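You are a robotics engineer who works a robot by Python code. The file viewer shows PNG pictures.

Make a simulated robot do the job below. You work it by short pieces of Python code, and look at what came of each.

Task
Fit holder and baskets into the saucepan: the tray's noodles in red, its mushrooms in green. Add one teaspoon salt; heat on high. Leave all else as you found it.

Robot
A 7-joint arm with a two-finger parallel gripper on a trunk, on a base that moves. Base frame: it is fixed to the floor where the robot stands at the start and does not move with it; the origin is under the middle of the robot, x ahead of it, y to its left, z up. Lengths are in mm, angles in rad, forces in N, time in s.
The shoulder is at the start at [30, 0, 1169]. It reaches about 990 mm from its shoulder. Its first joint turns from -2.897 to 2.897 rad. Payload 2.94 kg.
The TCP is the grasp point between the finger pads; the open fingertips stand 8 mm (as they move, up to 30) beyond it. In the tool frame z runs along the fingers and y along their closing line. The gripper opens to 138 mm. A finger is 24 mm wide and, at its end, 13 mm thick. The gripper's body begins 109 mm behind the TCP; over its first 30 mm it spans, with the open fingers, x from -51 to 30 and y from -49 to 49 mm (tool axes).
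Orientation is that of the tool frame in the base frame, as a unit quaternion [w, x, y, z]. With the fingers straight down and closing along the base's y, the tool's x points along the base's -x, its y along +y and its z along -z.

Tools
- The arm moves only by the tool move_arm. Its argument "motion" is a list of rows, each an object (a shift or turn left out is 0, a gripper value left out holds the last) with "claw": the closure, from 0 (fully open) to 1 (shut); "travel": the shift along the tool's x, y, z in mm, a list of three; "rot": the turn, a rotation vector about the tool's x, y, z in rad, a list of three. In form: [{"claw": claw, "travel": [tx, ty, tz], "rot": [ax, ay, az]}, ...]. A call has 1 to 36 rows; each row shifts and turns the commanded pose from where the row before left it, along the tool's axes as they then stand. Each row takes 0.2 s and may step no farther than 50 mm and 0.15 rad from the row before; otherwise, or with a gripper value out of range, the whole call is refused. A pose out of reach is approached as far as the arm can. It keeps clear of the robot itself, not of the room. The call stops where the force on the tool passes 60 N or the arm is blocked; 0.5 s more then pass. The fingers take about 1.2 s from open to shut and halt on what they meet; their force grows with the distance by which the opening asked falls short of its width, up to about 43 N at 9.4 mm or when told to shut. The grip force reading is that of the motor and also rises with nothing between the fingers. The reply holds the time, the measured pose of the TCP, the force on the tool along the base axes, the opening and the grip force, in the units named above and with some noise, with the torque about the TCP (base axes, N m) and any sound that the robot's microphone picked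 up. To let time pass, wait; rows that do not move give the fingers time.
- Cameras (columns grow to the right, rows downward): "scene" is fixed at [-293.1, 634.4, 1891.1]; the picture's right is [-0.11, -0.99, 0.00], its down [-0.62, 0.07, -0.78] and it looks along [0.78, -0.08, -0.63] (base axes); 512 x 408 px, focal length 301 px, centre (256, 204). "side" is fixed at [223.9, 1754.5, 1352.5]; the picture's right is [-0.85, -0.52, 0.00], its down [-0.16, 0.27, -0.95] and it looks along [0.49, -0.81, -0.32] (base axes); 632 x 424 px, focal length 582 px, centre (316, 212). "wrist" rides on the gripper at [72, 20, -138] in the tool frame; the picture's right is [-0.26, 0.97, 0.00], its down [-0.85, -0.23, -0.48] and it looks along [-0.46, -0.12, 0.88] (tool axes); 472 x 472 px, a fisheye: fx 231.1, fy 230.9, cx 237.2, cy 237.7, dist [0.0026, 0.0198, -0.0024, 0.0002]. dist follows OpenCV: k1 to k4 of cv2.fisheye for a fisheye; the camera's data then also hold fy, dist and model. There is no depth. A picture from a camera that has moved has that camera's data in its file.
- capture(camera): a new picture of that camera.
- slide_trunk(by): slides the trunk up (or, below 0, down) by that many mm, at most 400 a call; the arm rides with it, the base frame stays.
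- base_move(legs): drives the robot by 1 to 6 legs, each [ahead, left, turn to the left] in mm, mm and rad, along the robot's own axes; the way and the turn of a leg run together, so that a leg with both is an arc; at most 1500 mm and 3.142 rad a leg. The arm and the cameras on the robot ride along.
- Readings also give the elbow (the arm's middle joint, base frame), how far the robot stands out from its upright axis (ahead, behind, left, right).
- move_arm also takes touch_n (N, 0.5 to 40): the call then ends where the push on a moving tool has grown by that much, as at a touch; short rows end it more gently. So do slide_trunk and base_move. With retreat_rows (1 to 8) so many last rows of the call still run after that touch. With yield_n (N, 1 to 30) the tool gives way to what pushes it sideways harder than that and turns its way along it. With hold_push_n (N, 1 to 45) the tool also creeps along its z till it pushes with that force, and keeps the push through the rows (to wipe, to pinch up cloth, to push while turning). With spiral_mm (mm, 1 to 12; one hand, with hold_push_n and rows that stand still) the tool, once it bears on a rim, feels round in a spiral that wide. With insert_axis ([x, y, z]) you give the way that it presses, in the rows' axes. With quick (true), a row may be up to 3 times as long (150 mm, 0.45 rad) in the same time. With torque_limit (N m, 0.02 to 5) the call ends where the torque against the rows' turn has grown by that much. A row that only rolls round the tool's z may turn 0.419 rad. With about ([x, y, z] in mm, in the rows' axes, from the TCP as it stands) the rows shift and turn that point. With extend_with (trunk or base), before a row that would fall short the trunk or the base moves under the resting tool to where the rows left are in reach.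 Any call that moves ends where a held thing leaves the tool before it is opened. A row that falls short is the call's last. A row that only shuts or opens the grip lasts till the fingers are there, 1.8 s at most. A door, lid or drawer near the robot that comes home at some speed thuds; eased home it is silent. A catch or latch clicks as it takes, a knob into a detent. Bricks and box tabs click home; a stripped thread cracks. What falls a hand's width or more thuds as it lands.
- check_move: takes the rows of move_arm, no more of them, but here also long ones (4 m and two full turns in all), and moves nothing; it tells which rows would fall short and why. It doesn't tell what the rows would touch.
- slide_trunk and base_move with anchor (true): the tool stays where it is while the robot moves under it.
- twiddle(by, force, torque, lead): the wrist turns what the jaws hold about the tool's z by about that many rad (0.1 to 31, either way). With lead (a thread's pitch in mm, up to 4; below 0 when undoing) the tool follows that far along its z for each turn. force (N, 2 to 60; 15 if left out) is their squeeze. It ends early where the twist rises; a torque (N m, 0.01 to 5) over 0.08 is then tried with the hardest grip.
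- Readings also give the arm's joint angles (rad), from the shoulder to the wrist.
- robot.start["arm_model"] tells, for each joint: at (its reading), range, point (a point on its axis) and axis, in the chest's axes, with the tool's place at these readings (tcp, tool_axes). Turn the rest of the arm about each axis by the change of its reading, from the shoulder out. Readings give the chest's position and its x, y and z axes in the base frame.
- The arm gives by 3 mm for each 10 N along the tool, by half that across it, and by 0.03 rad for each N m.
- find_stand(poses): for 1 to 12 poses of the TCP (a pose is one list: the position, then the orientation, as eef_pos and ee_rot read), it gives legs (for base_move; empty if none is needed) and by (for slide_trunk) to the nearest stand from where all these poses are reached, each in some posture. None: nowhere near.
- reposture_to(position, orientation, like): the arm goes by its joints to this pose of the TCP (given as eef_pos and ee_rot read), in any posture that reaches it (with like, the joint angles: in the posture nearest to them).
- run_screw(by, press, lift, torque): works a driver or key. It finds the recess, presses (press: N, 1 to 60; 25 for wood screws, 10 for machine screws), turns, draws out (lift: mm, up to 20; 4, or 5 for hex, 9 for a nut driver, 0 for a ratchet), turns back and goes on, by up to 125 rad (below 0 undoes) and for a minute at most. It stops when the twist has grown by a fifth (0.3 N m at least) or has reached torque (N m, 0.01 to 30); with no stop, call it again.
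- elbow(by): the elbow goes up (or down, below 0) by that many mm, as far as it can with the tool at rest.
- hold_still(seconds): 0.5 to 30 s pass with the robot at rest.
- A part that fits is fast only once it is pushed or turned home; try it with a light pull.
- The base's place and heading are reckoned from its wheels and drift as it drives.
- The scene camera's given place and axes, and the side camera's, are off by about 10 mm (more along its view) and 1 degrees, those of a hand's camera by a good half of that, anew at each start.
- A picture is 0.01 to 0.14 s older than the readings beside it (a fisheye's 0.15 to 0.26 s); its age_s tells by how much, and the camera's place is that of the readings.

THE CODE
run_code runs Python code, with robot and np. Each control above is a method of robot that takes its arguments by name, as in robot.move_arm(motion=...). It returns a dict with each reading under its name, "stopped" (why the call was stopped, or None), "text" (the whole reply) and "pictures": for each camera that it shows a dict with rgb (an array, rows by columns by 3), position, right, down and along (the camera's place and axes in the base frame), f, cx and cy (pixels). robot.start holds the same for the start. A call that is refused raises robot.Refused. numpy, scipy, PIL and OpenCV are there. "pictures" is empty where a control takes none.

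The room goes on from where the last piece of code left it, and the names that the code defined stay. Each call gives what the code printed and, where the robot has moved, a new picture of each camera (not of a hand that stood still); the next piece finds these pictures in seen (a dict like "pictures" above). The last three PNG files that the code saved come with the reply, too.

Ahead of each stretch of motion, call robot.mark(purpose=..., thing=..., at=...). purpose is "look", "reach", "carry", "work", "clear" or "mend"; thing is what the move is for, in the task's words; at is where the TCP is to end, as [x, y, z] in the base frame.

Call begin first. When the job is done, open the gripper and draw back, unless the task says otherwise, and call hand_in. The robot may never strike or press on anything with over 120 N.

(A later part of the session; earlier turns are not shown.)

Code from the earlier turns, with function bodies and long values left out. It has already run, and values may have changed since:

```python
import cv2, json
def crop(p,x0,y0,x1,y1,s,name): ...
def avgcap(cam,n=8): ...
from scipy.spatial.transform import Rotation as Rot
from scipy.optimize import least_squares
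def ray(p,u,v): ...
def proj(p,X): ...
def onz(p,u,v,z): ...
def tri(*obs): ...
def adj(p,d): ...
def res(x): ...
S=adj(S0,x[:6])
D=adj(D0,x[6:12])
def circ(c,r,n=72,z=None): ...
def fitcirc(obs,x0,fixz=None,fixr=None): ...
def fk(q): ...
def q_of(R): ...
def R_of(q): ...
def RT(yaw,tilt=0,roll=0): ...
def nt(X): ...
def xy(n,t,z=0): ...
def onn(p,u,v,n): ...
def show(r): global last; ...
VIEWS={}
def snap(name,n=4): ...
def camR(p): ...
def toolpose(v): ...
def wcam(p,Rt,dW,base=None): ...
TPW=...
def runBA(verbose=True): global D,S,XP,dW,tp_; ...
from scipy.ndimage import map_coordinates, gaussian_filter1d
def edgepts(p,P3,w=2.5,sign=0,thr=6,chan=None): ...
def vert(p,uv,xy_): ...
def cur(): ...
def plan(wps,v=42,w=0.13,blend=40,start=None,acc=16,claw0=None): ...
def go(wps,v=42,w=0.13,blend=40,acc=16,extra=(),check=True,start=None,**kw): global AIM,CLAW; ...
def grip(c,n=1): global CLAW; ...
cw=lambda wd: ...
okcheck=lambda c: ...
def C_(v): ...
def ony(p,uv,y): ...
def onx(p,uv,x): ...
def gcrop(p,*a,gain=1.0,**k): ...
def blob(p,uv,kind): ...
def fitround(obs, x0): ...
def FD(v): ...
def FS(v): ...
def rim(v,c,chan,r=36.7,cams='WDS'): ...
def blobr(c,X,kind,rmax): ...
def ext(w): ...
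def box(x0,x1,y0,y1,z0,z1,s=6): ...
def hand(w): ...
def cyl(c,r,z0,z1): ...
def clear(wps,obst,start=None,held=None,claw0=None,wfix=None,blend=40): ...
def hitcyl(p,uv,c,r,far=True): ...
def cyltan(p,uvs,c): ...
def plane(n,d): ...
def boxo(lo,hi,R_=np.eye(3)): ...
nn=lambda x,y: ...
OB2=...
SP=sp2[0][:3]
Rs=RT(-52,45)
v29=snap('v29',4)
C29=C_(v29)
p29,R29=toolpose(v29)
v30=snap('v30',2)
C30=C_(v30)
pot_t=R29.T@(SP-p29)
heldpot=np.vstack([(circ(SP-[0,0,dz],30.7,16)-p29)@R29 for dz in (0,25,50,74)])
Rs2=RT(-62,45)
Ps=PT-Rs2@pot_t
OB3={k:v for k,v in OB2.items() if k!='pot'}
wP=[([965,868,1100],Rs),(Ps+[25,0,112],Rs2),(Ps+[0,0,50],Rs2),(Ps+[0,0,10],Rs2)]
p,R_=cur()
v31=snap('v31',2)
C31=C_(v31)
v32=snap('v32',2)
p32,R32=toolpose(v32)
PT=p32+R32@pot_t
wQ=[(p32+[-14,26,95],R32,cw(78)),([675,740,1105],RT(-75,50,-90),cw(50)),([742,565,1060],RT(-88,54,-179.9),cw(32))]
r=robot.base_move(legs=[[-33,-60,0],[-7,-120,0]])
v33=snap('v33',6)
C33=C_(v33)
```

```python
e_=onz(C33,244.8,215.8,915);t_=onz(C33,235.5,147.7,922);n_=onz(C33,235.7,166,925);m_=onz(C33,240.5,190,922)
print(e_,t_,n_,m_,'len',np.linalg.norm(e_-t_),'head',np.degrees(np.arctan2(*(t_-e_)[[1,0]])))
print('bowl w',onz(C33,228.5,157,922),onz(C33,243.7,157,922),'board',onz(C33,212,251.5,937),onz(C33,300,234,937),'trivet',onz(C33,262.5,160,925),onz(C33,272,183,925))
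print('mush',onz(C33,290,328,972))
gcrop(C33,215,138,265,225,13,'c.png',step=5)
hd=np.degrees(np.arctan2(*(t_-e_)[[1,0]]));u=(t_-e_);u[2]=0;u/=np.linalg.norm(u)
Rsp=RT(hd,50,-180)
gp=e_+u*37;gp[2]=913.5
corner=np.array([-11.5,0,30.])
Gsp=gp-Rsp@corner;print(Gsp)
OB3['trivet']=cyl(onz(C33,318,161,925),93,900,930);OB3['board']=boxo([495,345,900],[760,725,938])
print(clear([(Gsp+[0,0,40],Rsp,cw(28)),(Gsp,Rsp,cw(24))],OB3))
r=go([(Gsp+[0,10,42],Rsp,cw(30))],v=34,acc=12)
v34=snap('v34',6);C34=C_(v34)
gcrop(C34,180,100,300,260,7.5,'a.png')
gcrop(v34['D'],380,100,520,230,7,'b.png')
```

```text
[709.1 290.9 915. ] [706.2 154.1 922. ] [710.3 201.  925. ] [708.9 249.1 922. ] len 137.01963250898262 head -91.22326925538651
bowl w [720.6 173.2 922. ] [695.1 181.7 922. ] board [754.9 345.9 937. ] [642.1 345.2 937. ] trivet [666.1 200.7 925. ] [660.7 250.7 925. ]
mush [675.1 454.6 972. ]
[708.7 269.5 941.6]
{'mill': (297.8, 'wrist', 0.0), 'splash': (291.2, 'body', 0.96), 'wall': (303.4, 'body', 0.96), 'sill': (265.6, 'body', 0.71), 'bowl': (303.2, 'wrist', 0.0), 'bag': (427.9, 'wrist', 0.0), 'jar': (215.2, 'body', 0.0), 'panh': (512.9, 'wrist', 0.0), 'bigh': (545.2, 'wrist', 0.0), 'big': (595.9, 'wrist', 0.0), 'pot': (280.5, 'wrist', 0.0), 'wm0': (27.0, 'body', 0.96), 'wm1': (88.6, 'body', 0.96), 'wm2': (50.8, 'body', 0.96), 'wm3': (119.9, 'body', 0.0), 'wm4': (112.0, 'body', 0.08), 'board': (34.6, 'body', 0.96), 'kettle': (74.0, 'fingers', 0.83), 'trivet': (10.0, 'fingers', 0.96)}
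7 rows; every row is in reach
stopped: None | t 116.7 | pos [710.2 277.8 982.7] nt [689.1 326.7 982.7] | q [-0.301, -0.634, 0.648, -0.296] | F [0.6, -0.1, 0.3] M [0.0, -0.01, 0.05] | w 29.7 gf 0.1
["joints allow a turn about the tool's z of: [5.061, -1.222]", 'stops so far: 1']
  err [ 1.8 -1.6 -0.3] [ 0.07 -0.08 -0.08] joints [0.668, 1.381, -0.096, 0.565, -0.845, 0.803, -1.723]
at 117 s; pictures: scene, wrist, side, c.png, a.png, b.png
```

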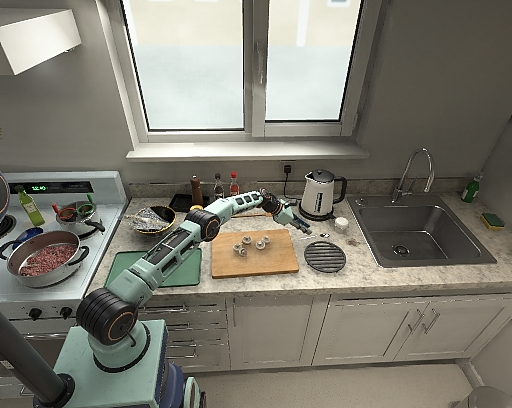

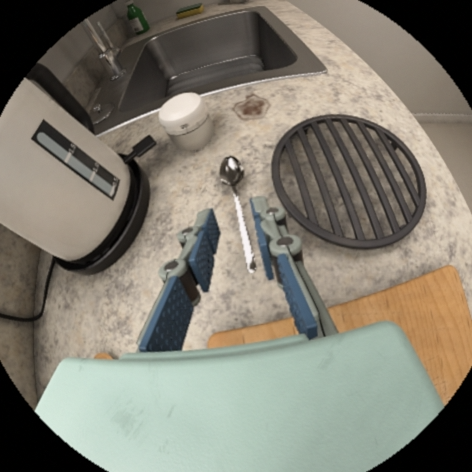

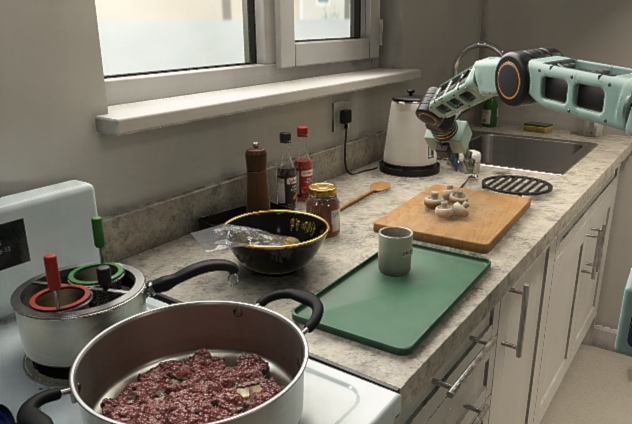

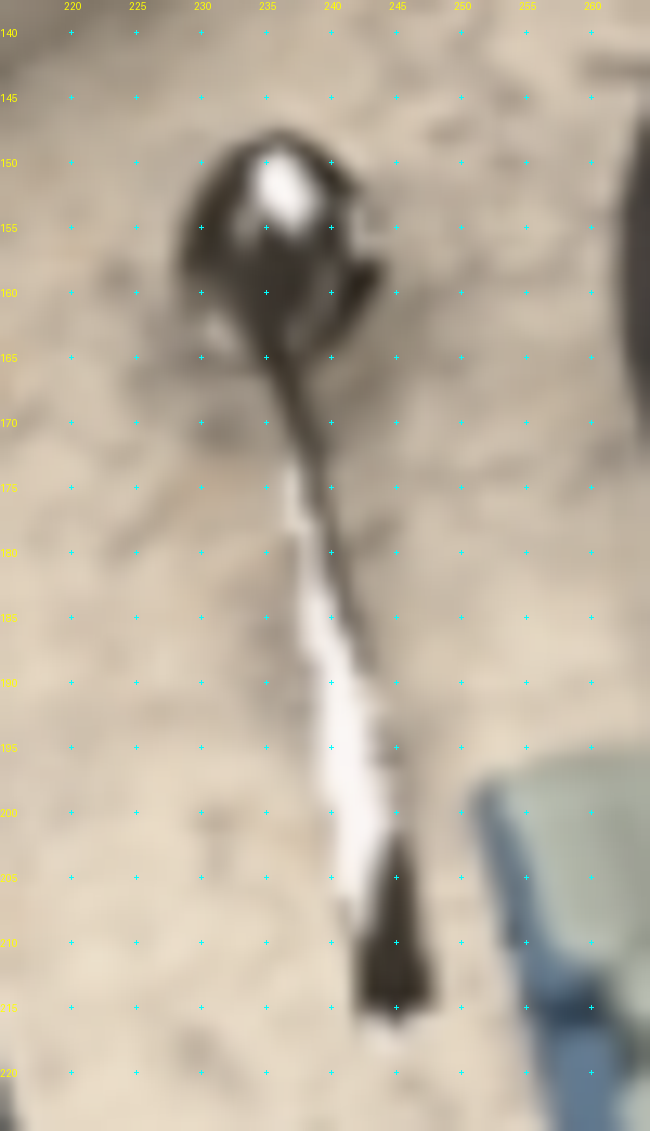

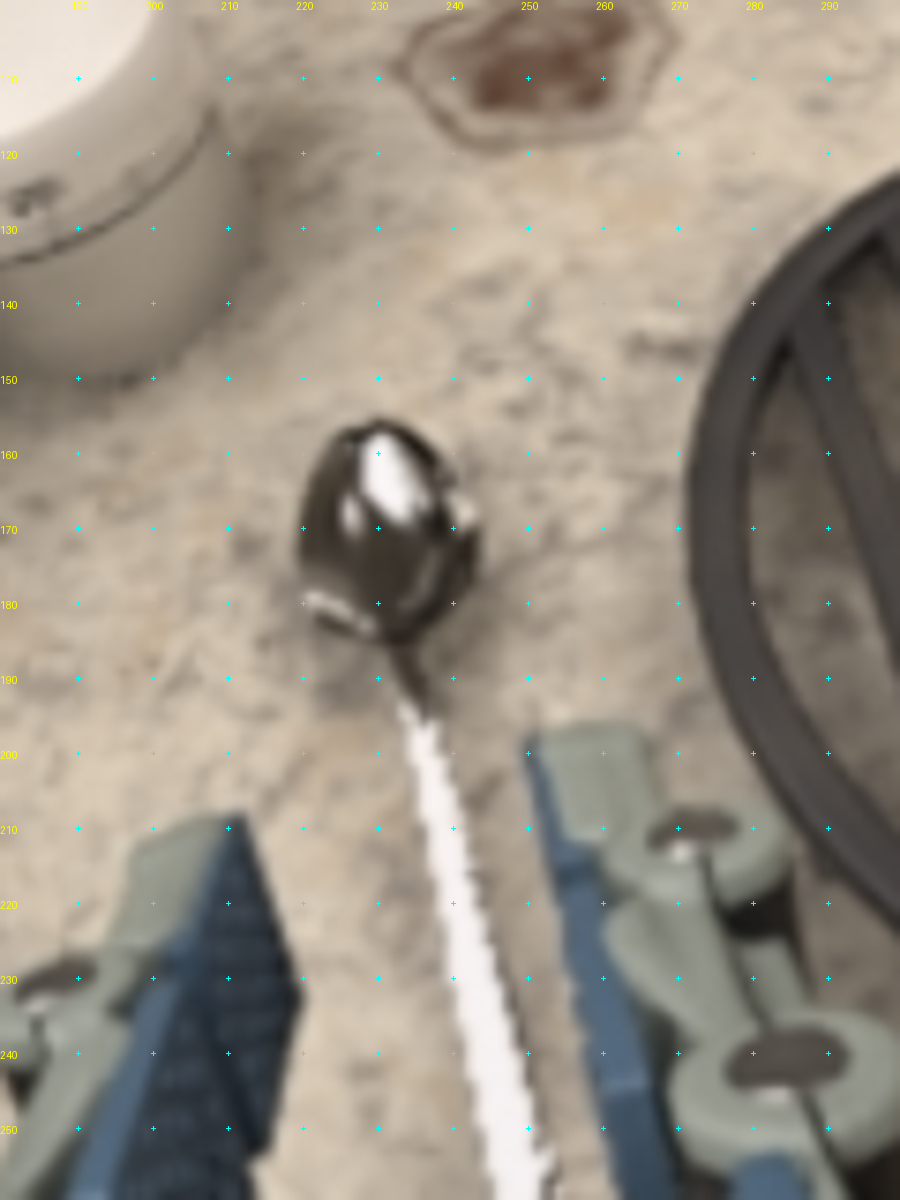

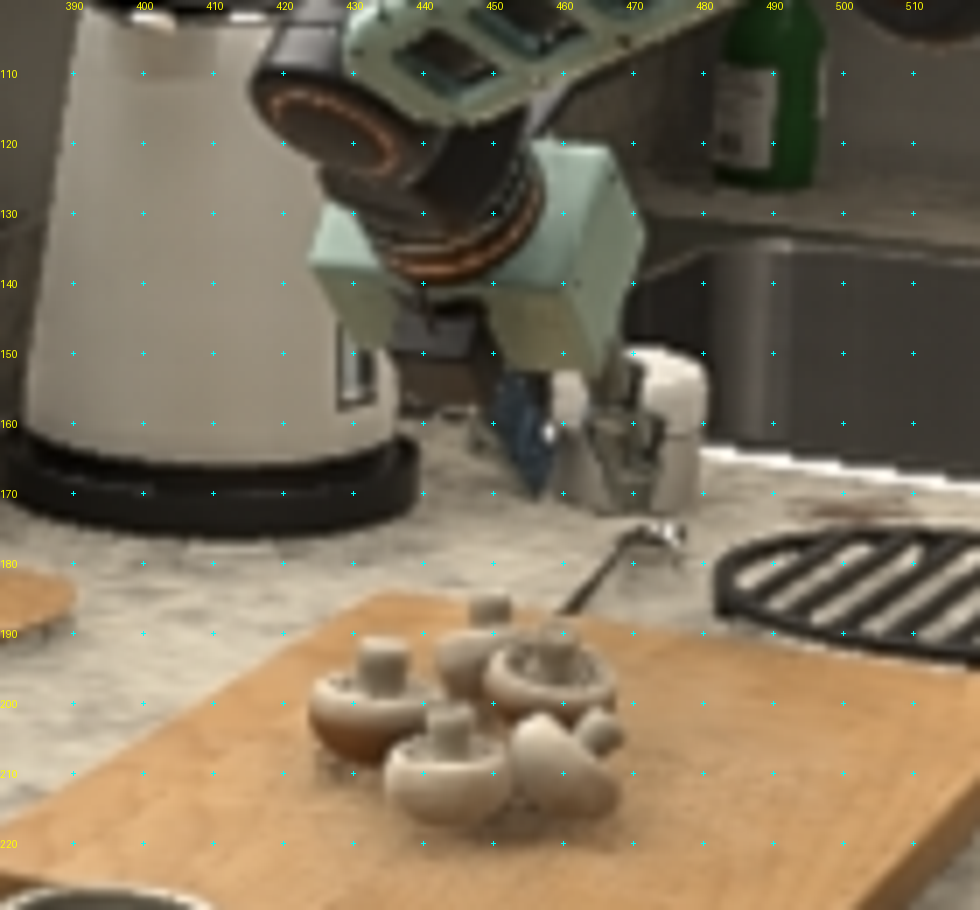

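```python
gcrop(C34,225,215,275,285,13,'a.png',step=5)
print('tip',tri((C33,235.8,147.5),(C34,229.5,155.3)),'end',tri((C33,245,218),(C34,252.5,271.5)),'neck',tri((C33,236,166),(C34,232.5,185.5)))
# counter height by photometric match
def planez(Ca,Cb,xs,ys,zs):
    X,Y=np.meshgrid(xs,ys);out=[]
    for z in zs:
        P_=np.c_[X.ravel(),Y.ravel(),np.full(X.size,z)];I=[]
        for c in (Ca,Cb):
            q=proj(c,P_);g=map_coordinates(c['rgb'].mean(2),[q[:,1],q[:,0]],order=1).reshape(X.shape);I.append((cv2.GaussianBlur(g,(0,0),1)-cv2.GaussianBlur(g,(0,0),6)).ravel())
        out.append(np.corrcoef(*I)[0,1])
    return zs[np.argmax(out)],round(max(out),2)
print(planez(C33,C34,np.arange(725,790,1.),np.arange(170,235,1.),np.arange(900,925,.5)),planez(C33,C34,np.arange(600,700,1.),np.arange(50,110,1.),np.arange(900,925,.5)),planez(C33,C34,np.arange(705,740,1.),np.arange(300,335,1.),np.arange(900,925,.5)))
for uv,z in (((252.3,270.5),914),((248.3,250),918),((243.5,230),921),((238.5,210),925),((235.3,196),927),((232.5,185.5),926),((229.5,155.3),922),((219.2,173),923),((243.7,170),923)): print(uv,onz(C34,*uv,z))
# profile from the side camera: plane through the spoon axis
x_e=onz(S,300.3,238.2,915)
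for xx in (702,704,706):
    print(xx,[onx(D,uv,xx)[1:] for uv in ((459.8,187),(464.5,181.5),(469.5,175.8),(472.5,175))],[onx(S,uv,xx)[1:] for uv in ((301,238.1),(308,237),(316,235.1),(320,235),(329.3,234.8))])
```

```text
tip (array([706.4, 153.4, 921.6]), array([0.7, 0.7])) end (array([710.3, 290.1, 907.4]), array([0.1, 0.1])) neck (array([710.9, 195.6, 919.2]), array([0.4, 0.4]))
(np.float64(912.0), np.float64(0.36)) (np.float64(912.5), np.float64(0.86)) (np.float64(910.0), np.float64(0.82))
(252.3, 270.5) [709.8 290.6 914. ]
(248.3, 250) [709.2 271.1 918. ]
(243.5, 230) [709.5 251.1 921. ]
(238.5, 210) [709.8 230.4 925. ]
(235.3, 196) [709.9 214.7 927. ]
(232.5, 185.5) [710.6 200.4 926. ]
(229.5, 155.3) [707.1 153.8 922. ]
(219.2, 173) [722.7 176.6 923. ]
(243.7, 170) [695.2 181.8 923. ]
702 [array([294.7, 919.8]), array([259.3, 926.5]), array([220.1, 933.5]), array([193.9, 929.8])] [array([288.9, 916.9]), array([256.2, 921.2]), array([219.3, 930.3]), array([200.1, 929.3]), array([155. , 926.7])]
704 [array([288.7, 918. ]), array([253.1, 924.8]), array([213.7, 931.8]), array([187.4, 928.1])] [array([288.2, 914.9]), array([255.4, 919.2]), array([218.5, 928.3]), array([199.2, 927.3]), array([154.1, 924.8])]
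706 [array([282.7, 916.2]), array([246.9, 923. ]), array([207.4, 930. ]), array([181. , 926.3])] [array([287.5, 912.9]), array([254.7, 917.2]), array([217.6, 926.3]), array([198.3, 925.3]), array([153.1, 922.8])]
at 117 s; pictures: a.png
```

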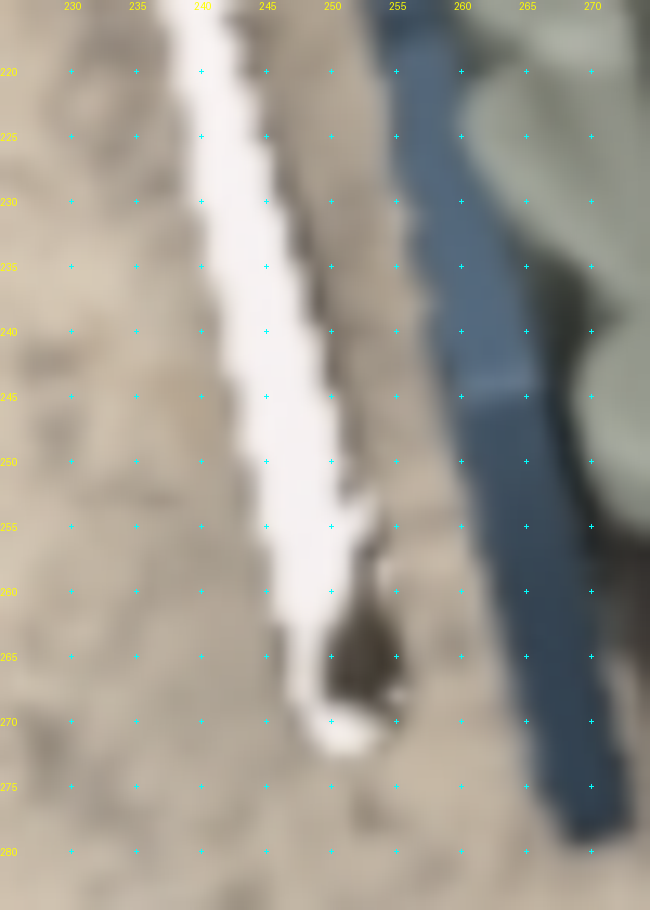

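```python
Rsp=RT(-90.7,51,-180)
Gsp=np.array([709.4,256,913.2])-Rsp@corner;print(Gsp)
rows,_=plan([(Gsp+[0,0,14],Rsp,cw(22)),(Gsp,Rsp,cw(20))],v=5,acc=6,blend=5)
c=robot.check_move(motion=rows);print(c['text'])
if okcheck(c):
    robot.mark(purpose='reach',thing='teaspoon',at=Gsp.round().tolist())
    r=go([(Gsp+[0,0,14],Rsp,cw(22)),(Gsp,Rsp,cw(20))],v=5,acc=6,blend=5,touch_n=3);print(r['text'])
    v35=snap('v35',6);C35=C_(v35)
    gcrop(C35,180,130,300,310,7,'a.png')
    gcrop(v35['D'],410,130,510,220,10,'b.png')
```

```text
[709.6 272.1 941. ]
every row is in reach
9 rows; every row is in reach
stopped: None | t 119.0 | pos [708.  272.5 943.9] nt [687.3 321.2 943.9] | q [-0.306, -0.635, 0.641, -0.303] | F [0.0, 0.3, 1.1] M [-0.03, -0.01, -0.01] | w 21.4 gf 0.0
["joints allow a turn about the tool's z of: [4.887, -1.222]", 'stops so far: 1']
  err [-0.5 -0.   2.3] [-0.01 -0.02 -0.02] joints [0.674, 1.492, -0.115, 0.468, -0.857, 0.782, -1.702]
clock: 119.0
eef_pos: [708.0, 272.5, 943.9]
ee_rot: [-0.306, -0.635, 0.641, -0.303]
force: [0.0, 0.3, 1.1]
moment: [-0.03, -0.01, -0.01]
width: 21.4
grasp_force: 0.0
joint angles: [0.674, 1.492, -0.115, 0.468, -0.857, 0.782, -1.702]
elbow: [461.0, 706.0, 1213.2]
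joints allow a turn about the tool's z of: [4.887, -1.222]
trunk travel left (down, up): [-440.0, 14.0]
robot x, y, heading: [147.7, 930.3, 0.0]
stands out: [611.0, 283.0, 283.0, 692.0]
chest position: [147.6, 932.1, 1219.7]
chest axes: [[1.0, 0.0002, 0.0001], [-0.0002, 1.0, -0.0002], [-0.0001, 0.0002, 1.0]]
stops so far: 1
at 119 s; pictures: scene, wrist, side, a.png, b.png
```

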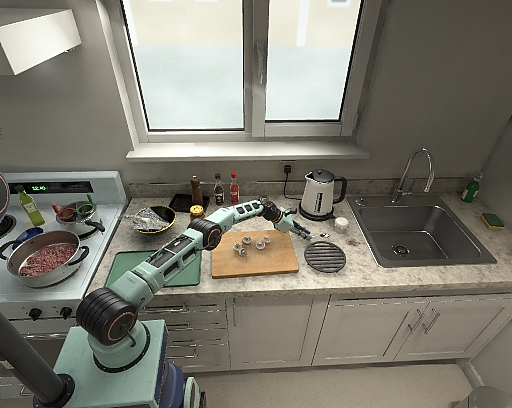

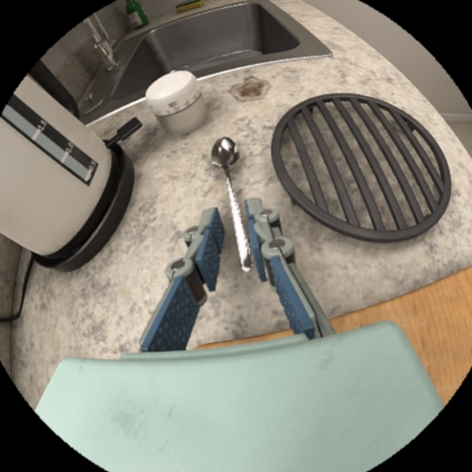

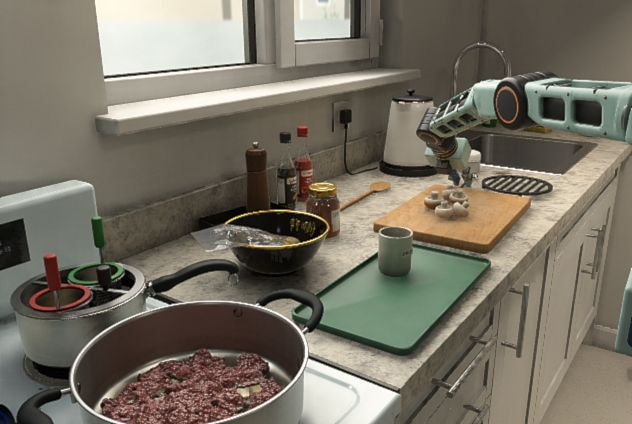

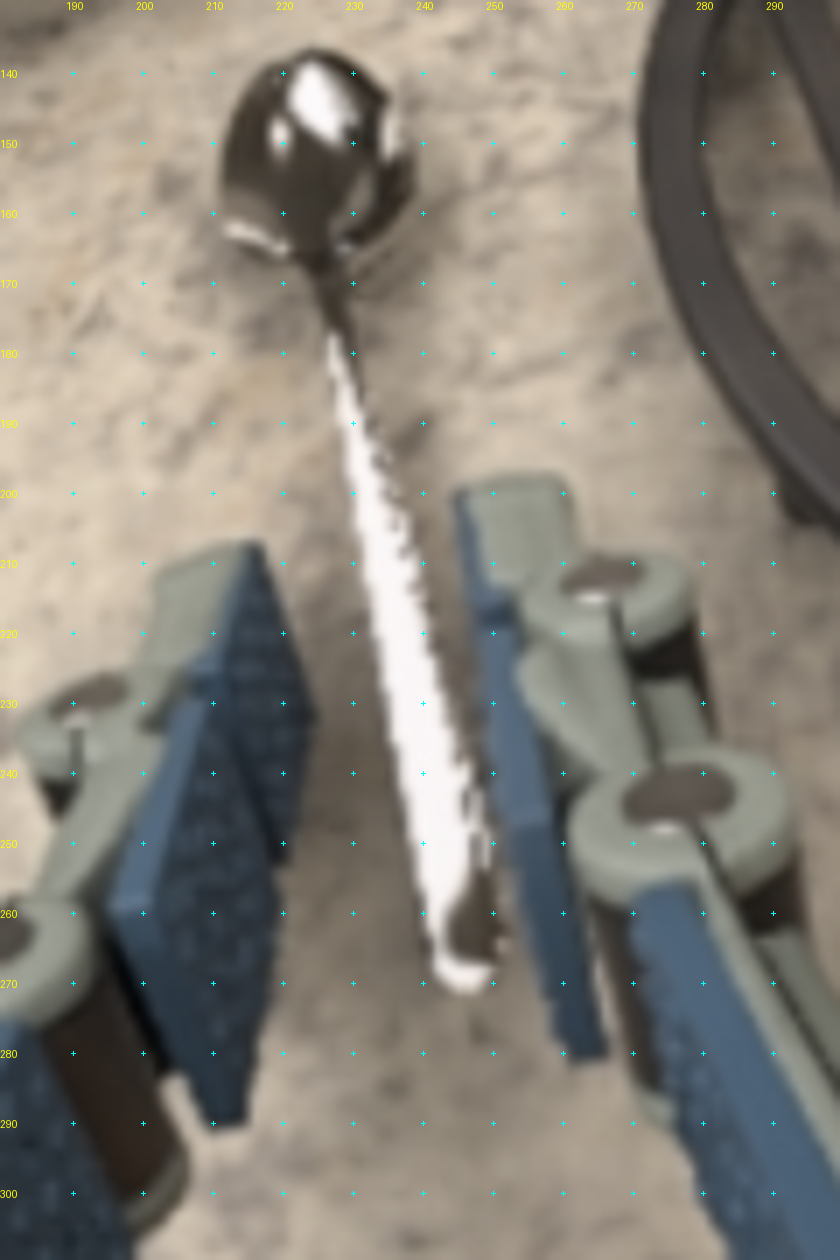

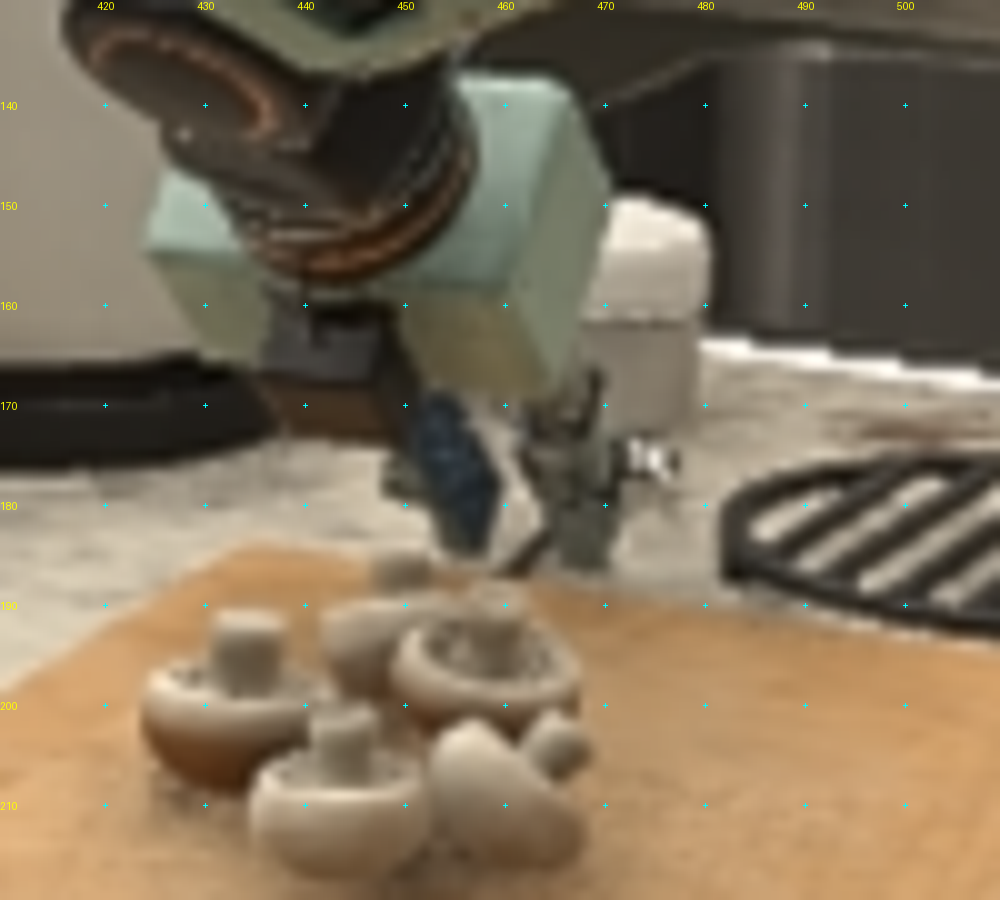

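```python
p,R_=cur()
d=R_.T@np.array([0,0,-1.3])+[0,0.6,0]
r=robot.move_arm(motion=[{'travel':d.tolist()}]*2,touch_n=2.5);show(r)
r=grip(1.0,2)
v36=snap('v36',6);C36=C_(v36)
gcrop(C36,180,130,300,310,7,'a.png')
gcrop(v36['D'],410,130,510,220,10,'b.png')
```

```text
stopped: stopped in row 2: the force on the tool changed by as much as was asked; the commanded pose now lies on the row's line, as far along as the tool got | t 119.9 | pos [707.8 272.9 943.9] nt [687.  321.6 943.9] | q [-0.306, -0.635, 0.641, -0.303] | F [-0.6, -0.1, 1.2] M [0.04, 0.0, -0.01] | w 21.4 gf 0.1
stopped: None | t 121.1 | pos [709.3 272.6 942.4] nt [688.6 321.4 942.4] | q [-0.307, -0.634, 0.642, -0.303] | F [0.3, 0.0, 0.8] M [0.01, 0.03, -0.05] | w 8.1 gf 42.7
['mean force: [-0.15, 0.28, 0.61]', "joints allow a turn about the tool's z of: [4.887, -1.222]", 'stops so far: 1']
at 121 s; pictures: scene, wrist, side, a.png, b.png
```

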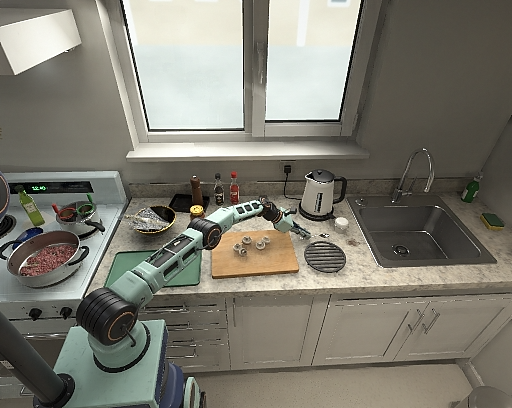

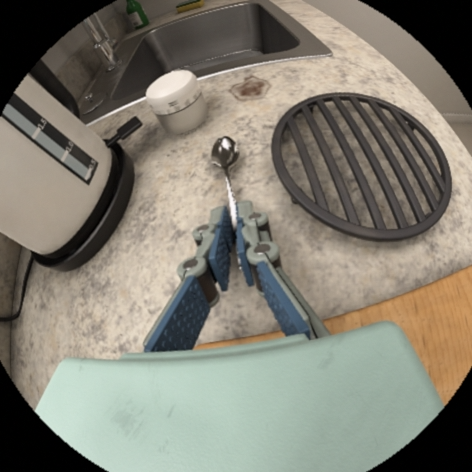

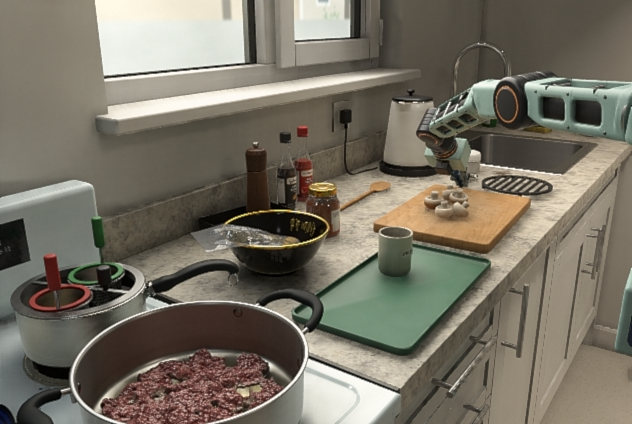

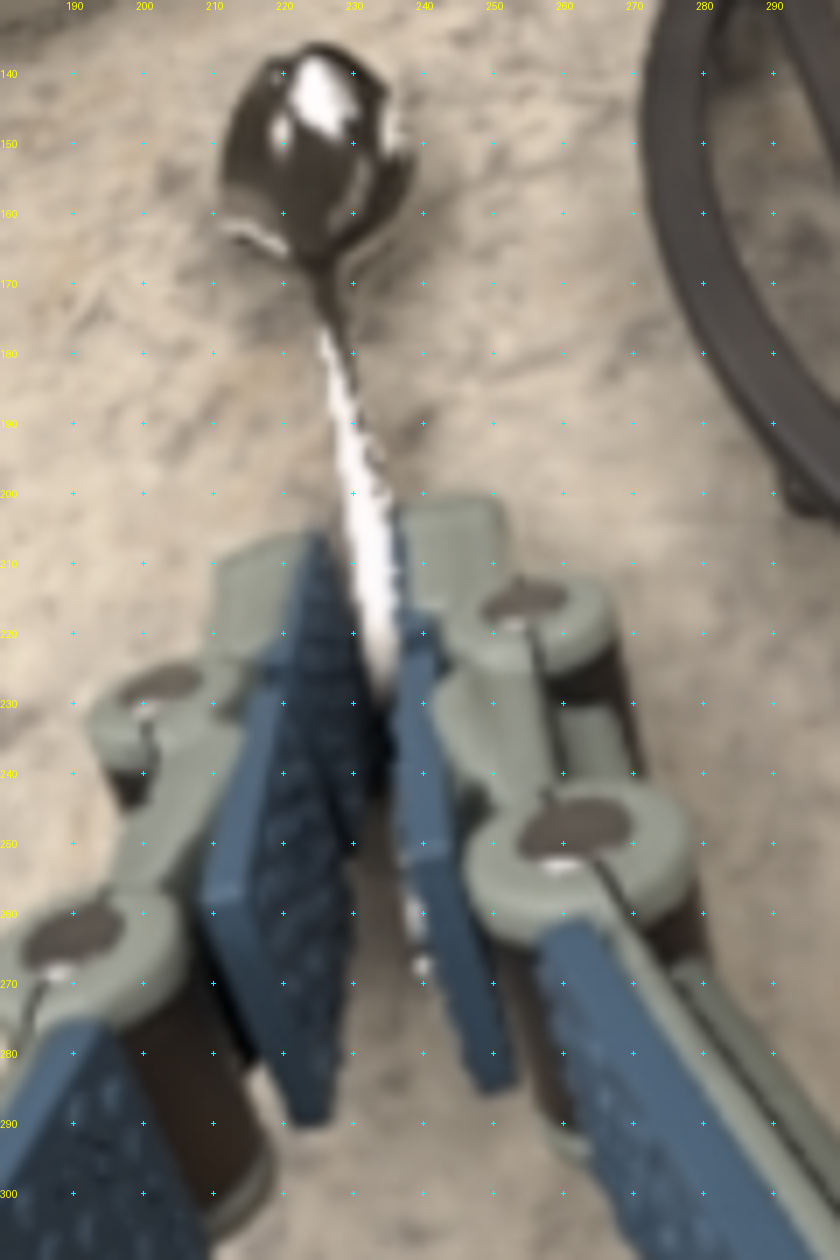

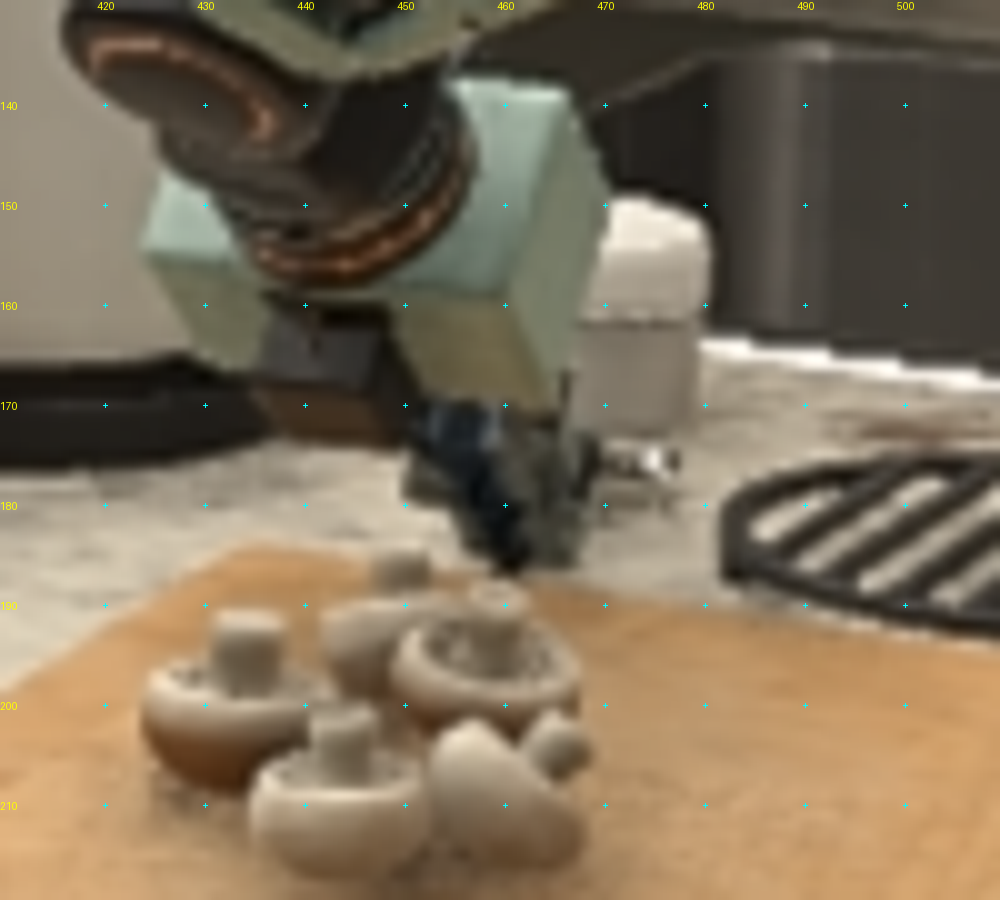

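```python
p36,R36=toolpose(v36)
tipw=onz(C36,224.7,135.7,922.5);print('tip',tipw,'neck',onz(C36,224.7,167,925),'sides',onz(C36,211,154,923.5),onz(C36,238.5,151,923.5),'p',p36)
tip_t=R36.T@(tipw-p36);print(tip_t)
H0=-90.7
def Hf(h): return Rot.from_euler('z',h,degrees=True).as_matrix()
RS_T=R36.T@Hf(H0)   # spoon axes (forward,left,up) in the tool frame
def spose(tip,h,beta,roll=0):
    Rw=Hf(h)@Rot.from_euler('y',beta,degrees=True).as_matrix()@Rot.from_euler('x',roll,degrees=True).as_matrix()
    Rt=Rw@RS_T.T
    return np.array(tip,float)-Rt@tip_t,Rt
a=np.linspace(0,2*np.pi,24,endpoint=False)
rim_s=np.c_[-23+23*np.cos(a),13.7*np.sin(a),1.2-1.2*np.cos(a)]
keel_s=np.array([[-5,0,-3.5],[-12,0,-6.5],[-24,0,-8.5],[-36,0,-6],[-46,0,0],[-54,0,2],[-62,0,3],[-70,0,2],[-80,0,0],[-90,0,-2],[-100,0,-4],[-120,0,-7],[-137,0,-9]])
def spoon_t(P=None): return (np.vstack([rim_s,keel_s]) if P is None else P)@RS_T.T+tip_t
HS=-100;US=Hf(HS)[:,0]
shift=np.array([30,195,0.])
ph,Rh_=spose(PT+US*(-8)+[0,0,45]-shift,HS,62)
wU=[(p36+[0,6,50],R36),(p36+[-25,120,150],spose(PT,-94,18)[1]),(ph,Rh_)]
print(clear(wU,OB3,held=spoon_t(),wfix=8))
robot.mark(purpose='carry',thing='teaspoon',at=(ph+shift).round().tolist())
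r=go(wU,v=36,w=0.13,acc=8)
assert r['width']>6
r=robot.base_move(legs=[[5,125,0],[25,70,0]]);show(r);print(r['robot x, y, heading'])
v37=snap('v37',6);C37=C_(v37);p,R_=toolpose(v37)
gcrop(C37,165,90,285,220,9,'a.png',pts=np.vstack([proj(C37,spoon_t(rim_s)@R_.T+p),proj(C37,circ(PT,29.1,24))]))
gcrop(v37['D'],340,110,470,290,7,'b.png',pts=np.vstack([proj(D,spoon_t()@R_.T+p),proj(D,circ(PT,29.1,24))]))
```

```text
tip [704.9 154.6 922.5] neck [710.4 199.2 925. ] sides [721.6 176.4 923.5] [694.9 182.6 923.5] p [710.1 272.7 942.7]
[ 58.4   3.7 104.7]
{'mill': (321.4, 'wrist', 0.0), 'splash': (290.9, 'body', 0.0), 'wall': (302.9, 'body', 0.0), 'sill': (264.8, 'body', 0.09), 'bowl': (240.4, 'fingers', 0.99), 'bag': (374.0, 'fingers', 0.99), 'jar': (206.8, 'fingers', 0.91), 'panh': (437.7, 'held', 0.99), 'bigh': (441.4, 'held', 0.99), 'big': (499.4, 'held', 0.99), 'pot': (152.7, 'held', 0.99), 'wm0': (26.4, 'body', 0.0), 'wm1': (60.1, 'held', 0.75), 'wm2': (50.3, 'body', 0.0), 'wm3': (54.2, 'held', 0.81), 'wm4': (53.2, 'held', 0.77), 'board': (37.7, 'fingers', 0.0), 'kettle': (82.7, 'fingers', 0.0), 'trivet': (21.1, 'fingers', 0.0)}
20 rows; every row is in reach
stopped: None | t 125.5 | pos [ 599.2  714.3 1153.5] nt [ 547.9  754.4 1153.5] | q [0.072, -0.639, 0.763, 0.062] | F [0.2, -0.9, -0.8] M [0.04, -0.01, 0.0] | w 8.1 gf 43.1
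["joints allow a turn about the tool's z of: [5.236, -1.92]", 'stops so far: 1']
  err [-2.2 -1.3  2.6] [ 0.11  0.28 -0.12] joints [0.878, 0.398, 0.389, 1.644, 0.035, 1.196, -1.922]
stopped: None | t 128.4 | pos [ 628.6  912.7 1152.6] nt [ 563.4  954.3 1152.6] | q [0.072, -0.641, 0.761, 0.064] | F [-0.3, 0.4, -0.5] M [0.0, -0.01, 0.01] | w 8.1 gf 42.8
[175.4, 1129.9, 0.003]
at 128 s; pictures: scene, wrist, side, a.png, b.png
```

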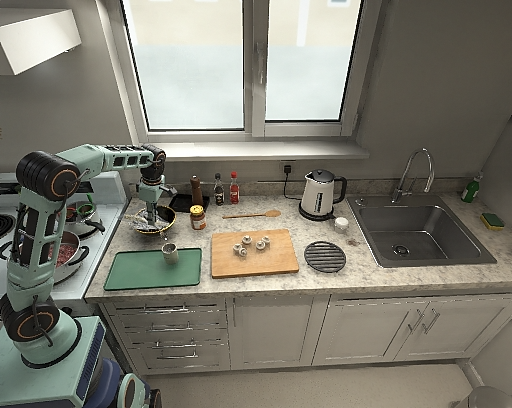

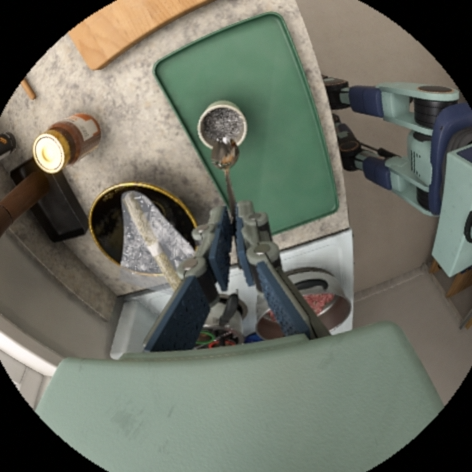

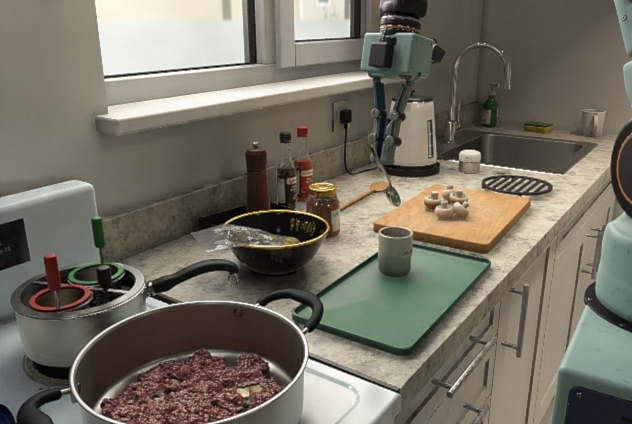

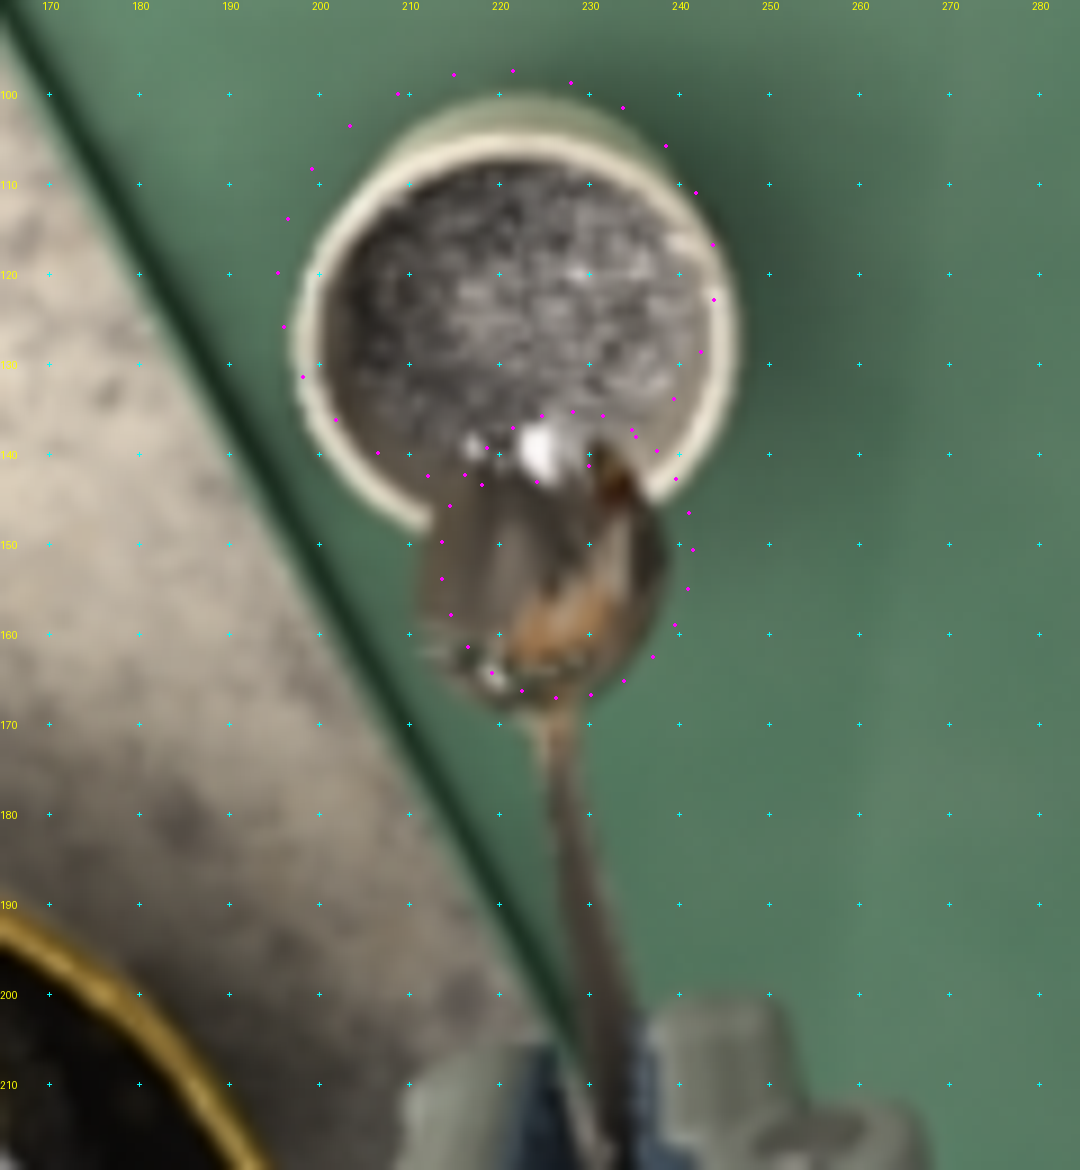

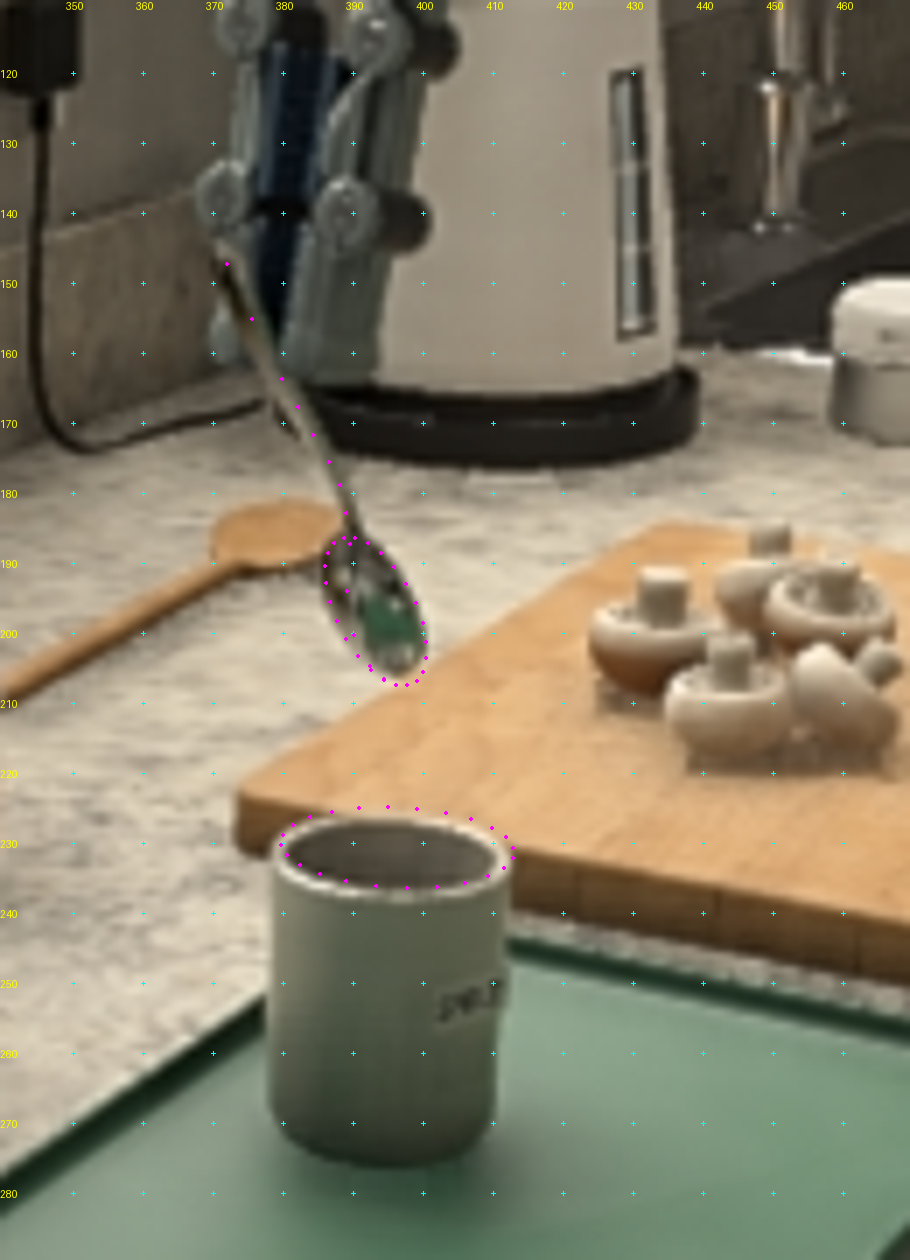

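```python
import itertools
stand={**{'v%d'%i:0 for i in range(1,26)},**{'v%d'%i:1 for i in range(26,33)},**{'v%d'%i:2 for i in range(33,37)},'v37':3}
use=['v1','v2','v3','v4','v7','v8','v10','v12','v13','v15','v16','v17','v18','v21','v22','v23','v25','v26','v27','v28','v30','v31','v33','v34','v35','v37']
gx=np.arange(420,1085,1.5);gy=np.arange(20,1200,1.5);GX,GY=np.meshgrid(gx,gy);GP=np.c_[GX.ravel(),GY.ravel(),np.full(GX.size,913.)]
REC={}
for k in use:
    c=C_(VIEWS[k]);VIEWS[k]['C0']=c;q=proj(c,GP).reshape(*GX.shape,2).astype(np.float32)
    im=cv2.remap(c['rgb'].astype(np.float32),q[...,0],q[...,1],cv2.INTER_CUBIC)
    b=cv2.GaussianBlur(im,(0,0),1.5);s_=b.sum(2)+1;rr=b[...,0]/s_;bb=b[...,2]/s_
    J=np.abs(np.gradient(q[...,0],axis=0)*np.gradient(q[...,1],axis=1)-np.gradient(q[...,0],axis=1)*np.gradient(q[...,1],axis=0))
    ok=(np.hypot(q[...,0]-237,q[...,1]-237)<228)&(q[...,1]<325)&(rr>0.34)&(rr<0.40)&(bb>0.26)&(bb<0.33)&(s_>170)&(J>0.25)
    g=np.log(im.mean(2).clip(5));REC[k]=(cv2.GaussianBlur(g,(0,0),1.3)-cv2.GaussianBlur(g,(0,0),5),ok)
TR=[];hs=13;sr=9
for iy in range(hs+sr,len(gy)-hs-sr,16):
    for ix in range(hs+sr,len(gx)-hs-sr,16):
        ks=[k for k in use if REC[k][1][iy-hs:iy+hs+1,ix-hs:ix+hs+1].mean()>0.985]
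        if len(ks)<2: continue
        X=np.array([gx[ix],gy[iy],913.]);ks.sort(key=lambda k:np.linalg.norm(VIEWS[k]['C0']['position']-X)**3/(VIEWS[k]['C0']['position'][2]-913))
        k0=ks[len(ks)//3];T=REC[k0][0][iy-hs:iy+hs+1,ix-hs:ix+hs+1];ob={k0:proj(VIEWS[k0]['C0'],X)}
        for k in ks:
            if k==k0:continue
            m=cv2.matchTemplate(REC[k][0][iy-hs-sr:iy+hs+sr+1,ix-hs-sr:ix+hs+sr+1],T,cv2.TM_CCOEFF_NORMED);j,i=np.unravel_index(m.argmax(),m.shape)
            if m.max()>0.75 and 0<j<2*sr and 0<i<2*sr:
                dx=0.5*(m[j,i-1]-m[j,i+1])/(m[j,i-1]-2*m[j,i]+m[j,i+1]);dy=0.5*(m[j-1,i]-m[j+1,i])/(m[j-1,i]-2*m[j,i]+m[j+1,i])
                ob[k]=proj(VIEWS[k]['C0'],X+[1.5*(i-sr+dx),1.5*(j-sr+dy),0])
        if len(ob)>1:TR.append((X,ob))
print(len(TR),{k:sum(k in o for _,o in TR) for k in use})
from scipy.sparse import lil_matrix
TPs={k:toolpose(VIEWS[k]) for k in use};nv=len(use)
IDX={k:np.array([i for i,(_,o) in enumerate(TR) if k in o],int) for k in use};UV={k:np.array([o[k] for _,o in TR if k in o]).reshape(-1,2) for k in use}
n0=6+1+5+9+6*nv
def unpack(x):
    Cs={}
    for i,k in enumerate(use):
        e=x[21+6*i:27+6*i];p_,Rt=TPs[k];p_=p_+e[:3];Rt=Rot.from_rotvec(e[3:]).as_matrix()@Rt
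        if stand[k]:
            o=x[12+3*(stand[k]-1):15+3*(stand[k]-1)];Rz=Rot.from_rotvec([0,0,o[2]]).as_matrix();b0=np.array([170,1100,0.]);p_=Rz@(p_-b0)+b0+[o[0],o[1],0];Rt=Rz@Rt
        Cs[k]=wcam(p_,Rt,x[:6])
    return Cs
def res2(x):
    Cs=unpack(x);X=np.c_[x[n0:].reshape(-1,2),np.full(len(TR),x[6])];r=[]
    for k in use:
        if len(IDX[k]): r.append(((proj(Cs[k],X[IDX[k]])-UV[k])/0.35).ravel())
    Wt=wcam(np.zeros(3),np.eye(3),x[:6])
    r.append(np.concatenate([(proj(Wt,np.array([s[0]*x[7],s[1]*68.9,x[8+s[2]]]))-uv)/1.0 for s,uv in TPW]))
    r+=[x[:3]/5,x[3:6]/0.01,[(x[7]-11.5)/1,(x[8]-8)/1.5],x[12:21]/np.tile([5,5,0.006],3),x[21:n0]/np.tile([0.7,0.7,0.7,0.002,0.002,0.002],nv)]
    return np.concatenate(r)
x0=np.r_[dW,913,tp_,np.zeros(9+6*nv),np.array([X[:2] for X,_ in TR]).ravel()]
s2=least_squares(res2,x0,x_scale='jac',loss='cauchy',f_scale=2,max_nfev=25);x=s2.x
sd=np.sqrt(np.diag(np.linalg.inv(s2.jac.T@s2.jac)))
print('old',dW[:3],np.degrees(dW[3:]).round(2).tolist(),'new',x[:3],np.degrees(x[3:6]).round(2).tolist(),'+-',sd[:3],np.degrees(sd[3:6]).round(2).tolist(),'counter',x[6],'pads',x[7:12])
print('stands',(x[12:21].reshape(3,3)*[1,1,57.3]).round(2).tolist(),'med',np.median(np.abs(s2.fun)))
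print(x[21:n0].reshape(-1,6)*[1,1,1,573,573,573])
```

```text
318 {'v1': 63, 'v2': 26, 'v3': 13, 'v4': 42, 'v7': 17, 'v8': 31, 'v10': 20, 'v12': 38, 'v13': 31, 'v15': 8, 'v16': 10, 'v17': 27, 'v18': 14, 'v21': 44, 'v22': 48, 'v23': 43, 'v25': 47, 'v26': 57, 'v27': 7, 'v28': 10, 'v30': 12, 'v31': 10, 'v33': 111, 'v34': 119, 'v35': 105, 'v37': 39}
old [-3.7  2.  -2.3] [0.57, -0.09, -0.36] new [-3.3  1.5 -7.4] [0.4, -0.01, -0.47] +- [0.3 0.3 1.1] [0.05, 0.05, 0.06] counter 916.9248646427156 pads [ 11.4   3.5 -29.9 -36.5 -68.6]
stands [[0.04, -1.36, -0.05], [0.0, 0.0, -0.0], [0.84, -2.85, -0.33]] med 0.265348797328865
[[-0.  -0.7 -0.4 -0.  -0.8  1.2]
 [ 0.   0.4 -0.  -0.2 -0.6 -0.2]
 [-0.3  0.9  0.5 -0.1  0.4 -1.3]
 [-0.1 -0.5  0.1 -0.1  0.8  0.2]
 [ 0.2  0.2  0.2  1.2 -0.4 -0.2]
 [-0.9  0.7 -0.2 -0.   0.5 -0.4]
 [ 0.1  0.3 -0.3  0.4 -0.1  0.4]
 [-0.3 -0.4 -0.3  0.  -0.2 -0.2]
 [-0.1 -0.1  0.3 -0.8  0.3  0.2]
 [ 0.2  0.3  0.2  0.1 -0.2  1. ]
 [-0.4 -0.6 -0.  -0.   0.1 -3.5]
 [ 1.5  0.9  1.1 -0.5  1.4  0.8]
 [-0.6 -1.   0.2  0.9  0.1 -0.1]
 [ 1.1 -0.1 -0.3  0.1 -1.3  1. ]
 [ 0.4 -0.4  1.5 -1.  -0.1  1.1]
 [ 0.2  0.2 -0.   0.3 -0.1  1. ]
 [-0.1  0.   0.2 -0.4 -0.2 -0.3]
 [ 0.1  0.8 -1.   0.3 -0.2 -0.1]
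 [-0.4 -0.3 -0.6  0.1  0.1 -0.4]
 [ 1.  -0.1 -0.3 -0.3 -0.1  0.6]
 [-0.5 -0.4 -0.3 -0.   0.   0.2]
 [-0.   0.1 -0.4 -0.1  0.2  0.2]
 [-0.8 -0.3  0.2  0.8 -6.2  2. ]
 [-0.   1.4  0.5 -2.2 -1.5 -0.3]
 [ 2.4 -0.5 -1.2 -1.1 -3.6 -2.4]
 [ 0.  -0.1  0.8  0.4 -0.4 -0.2]]
at 128 s; pictures: none, as the robot has not moved
```

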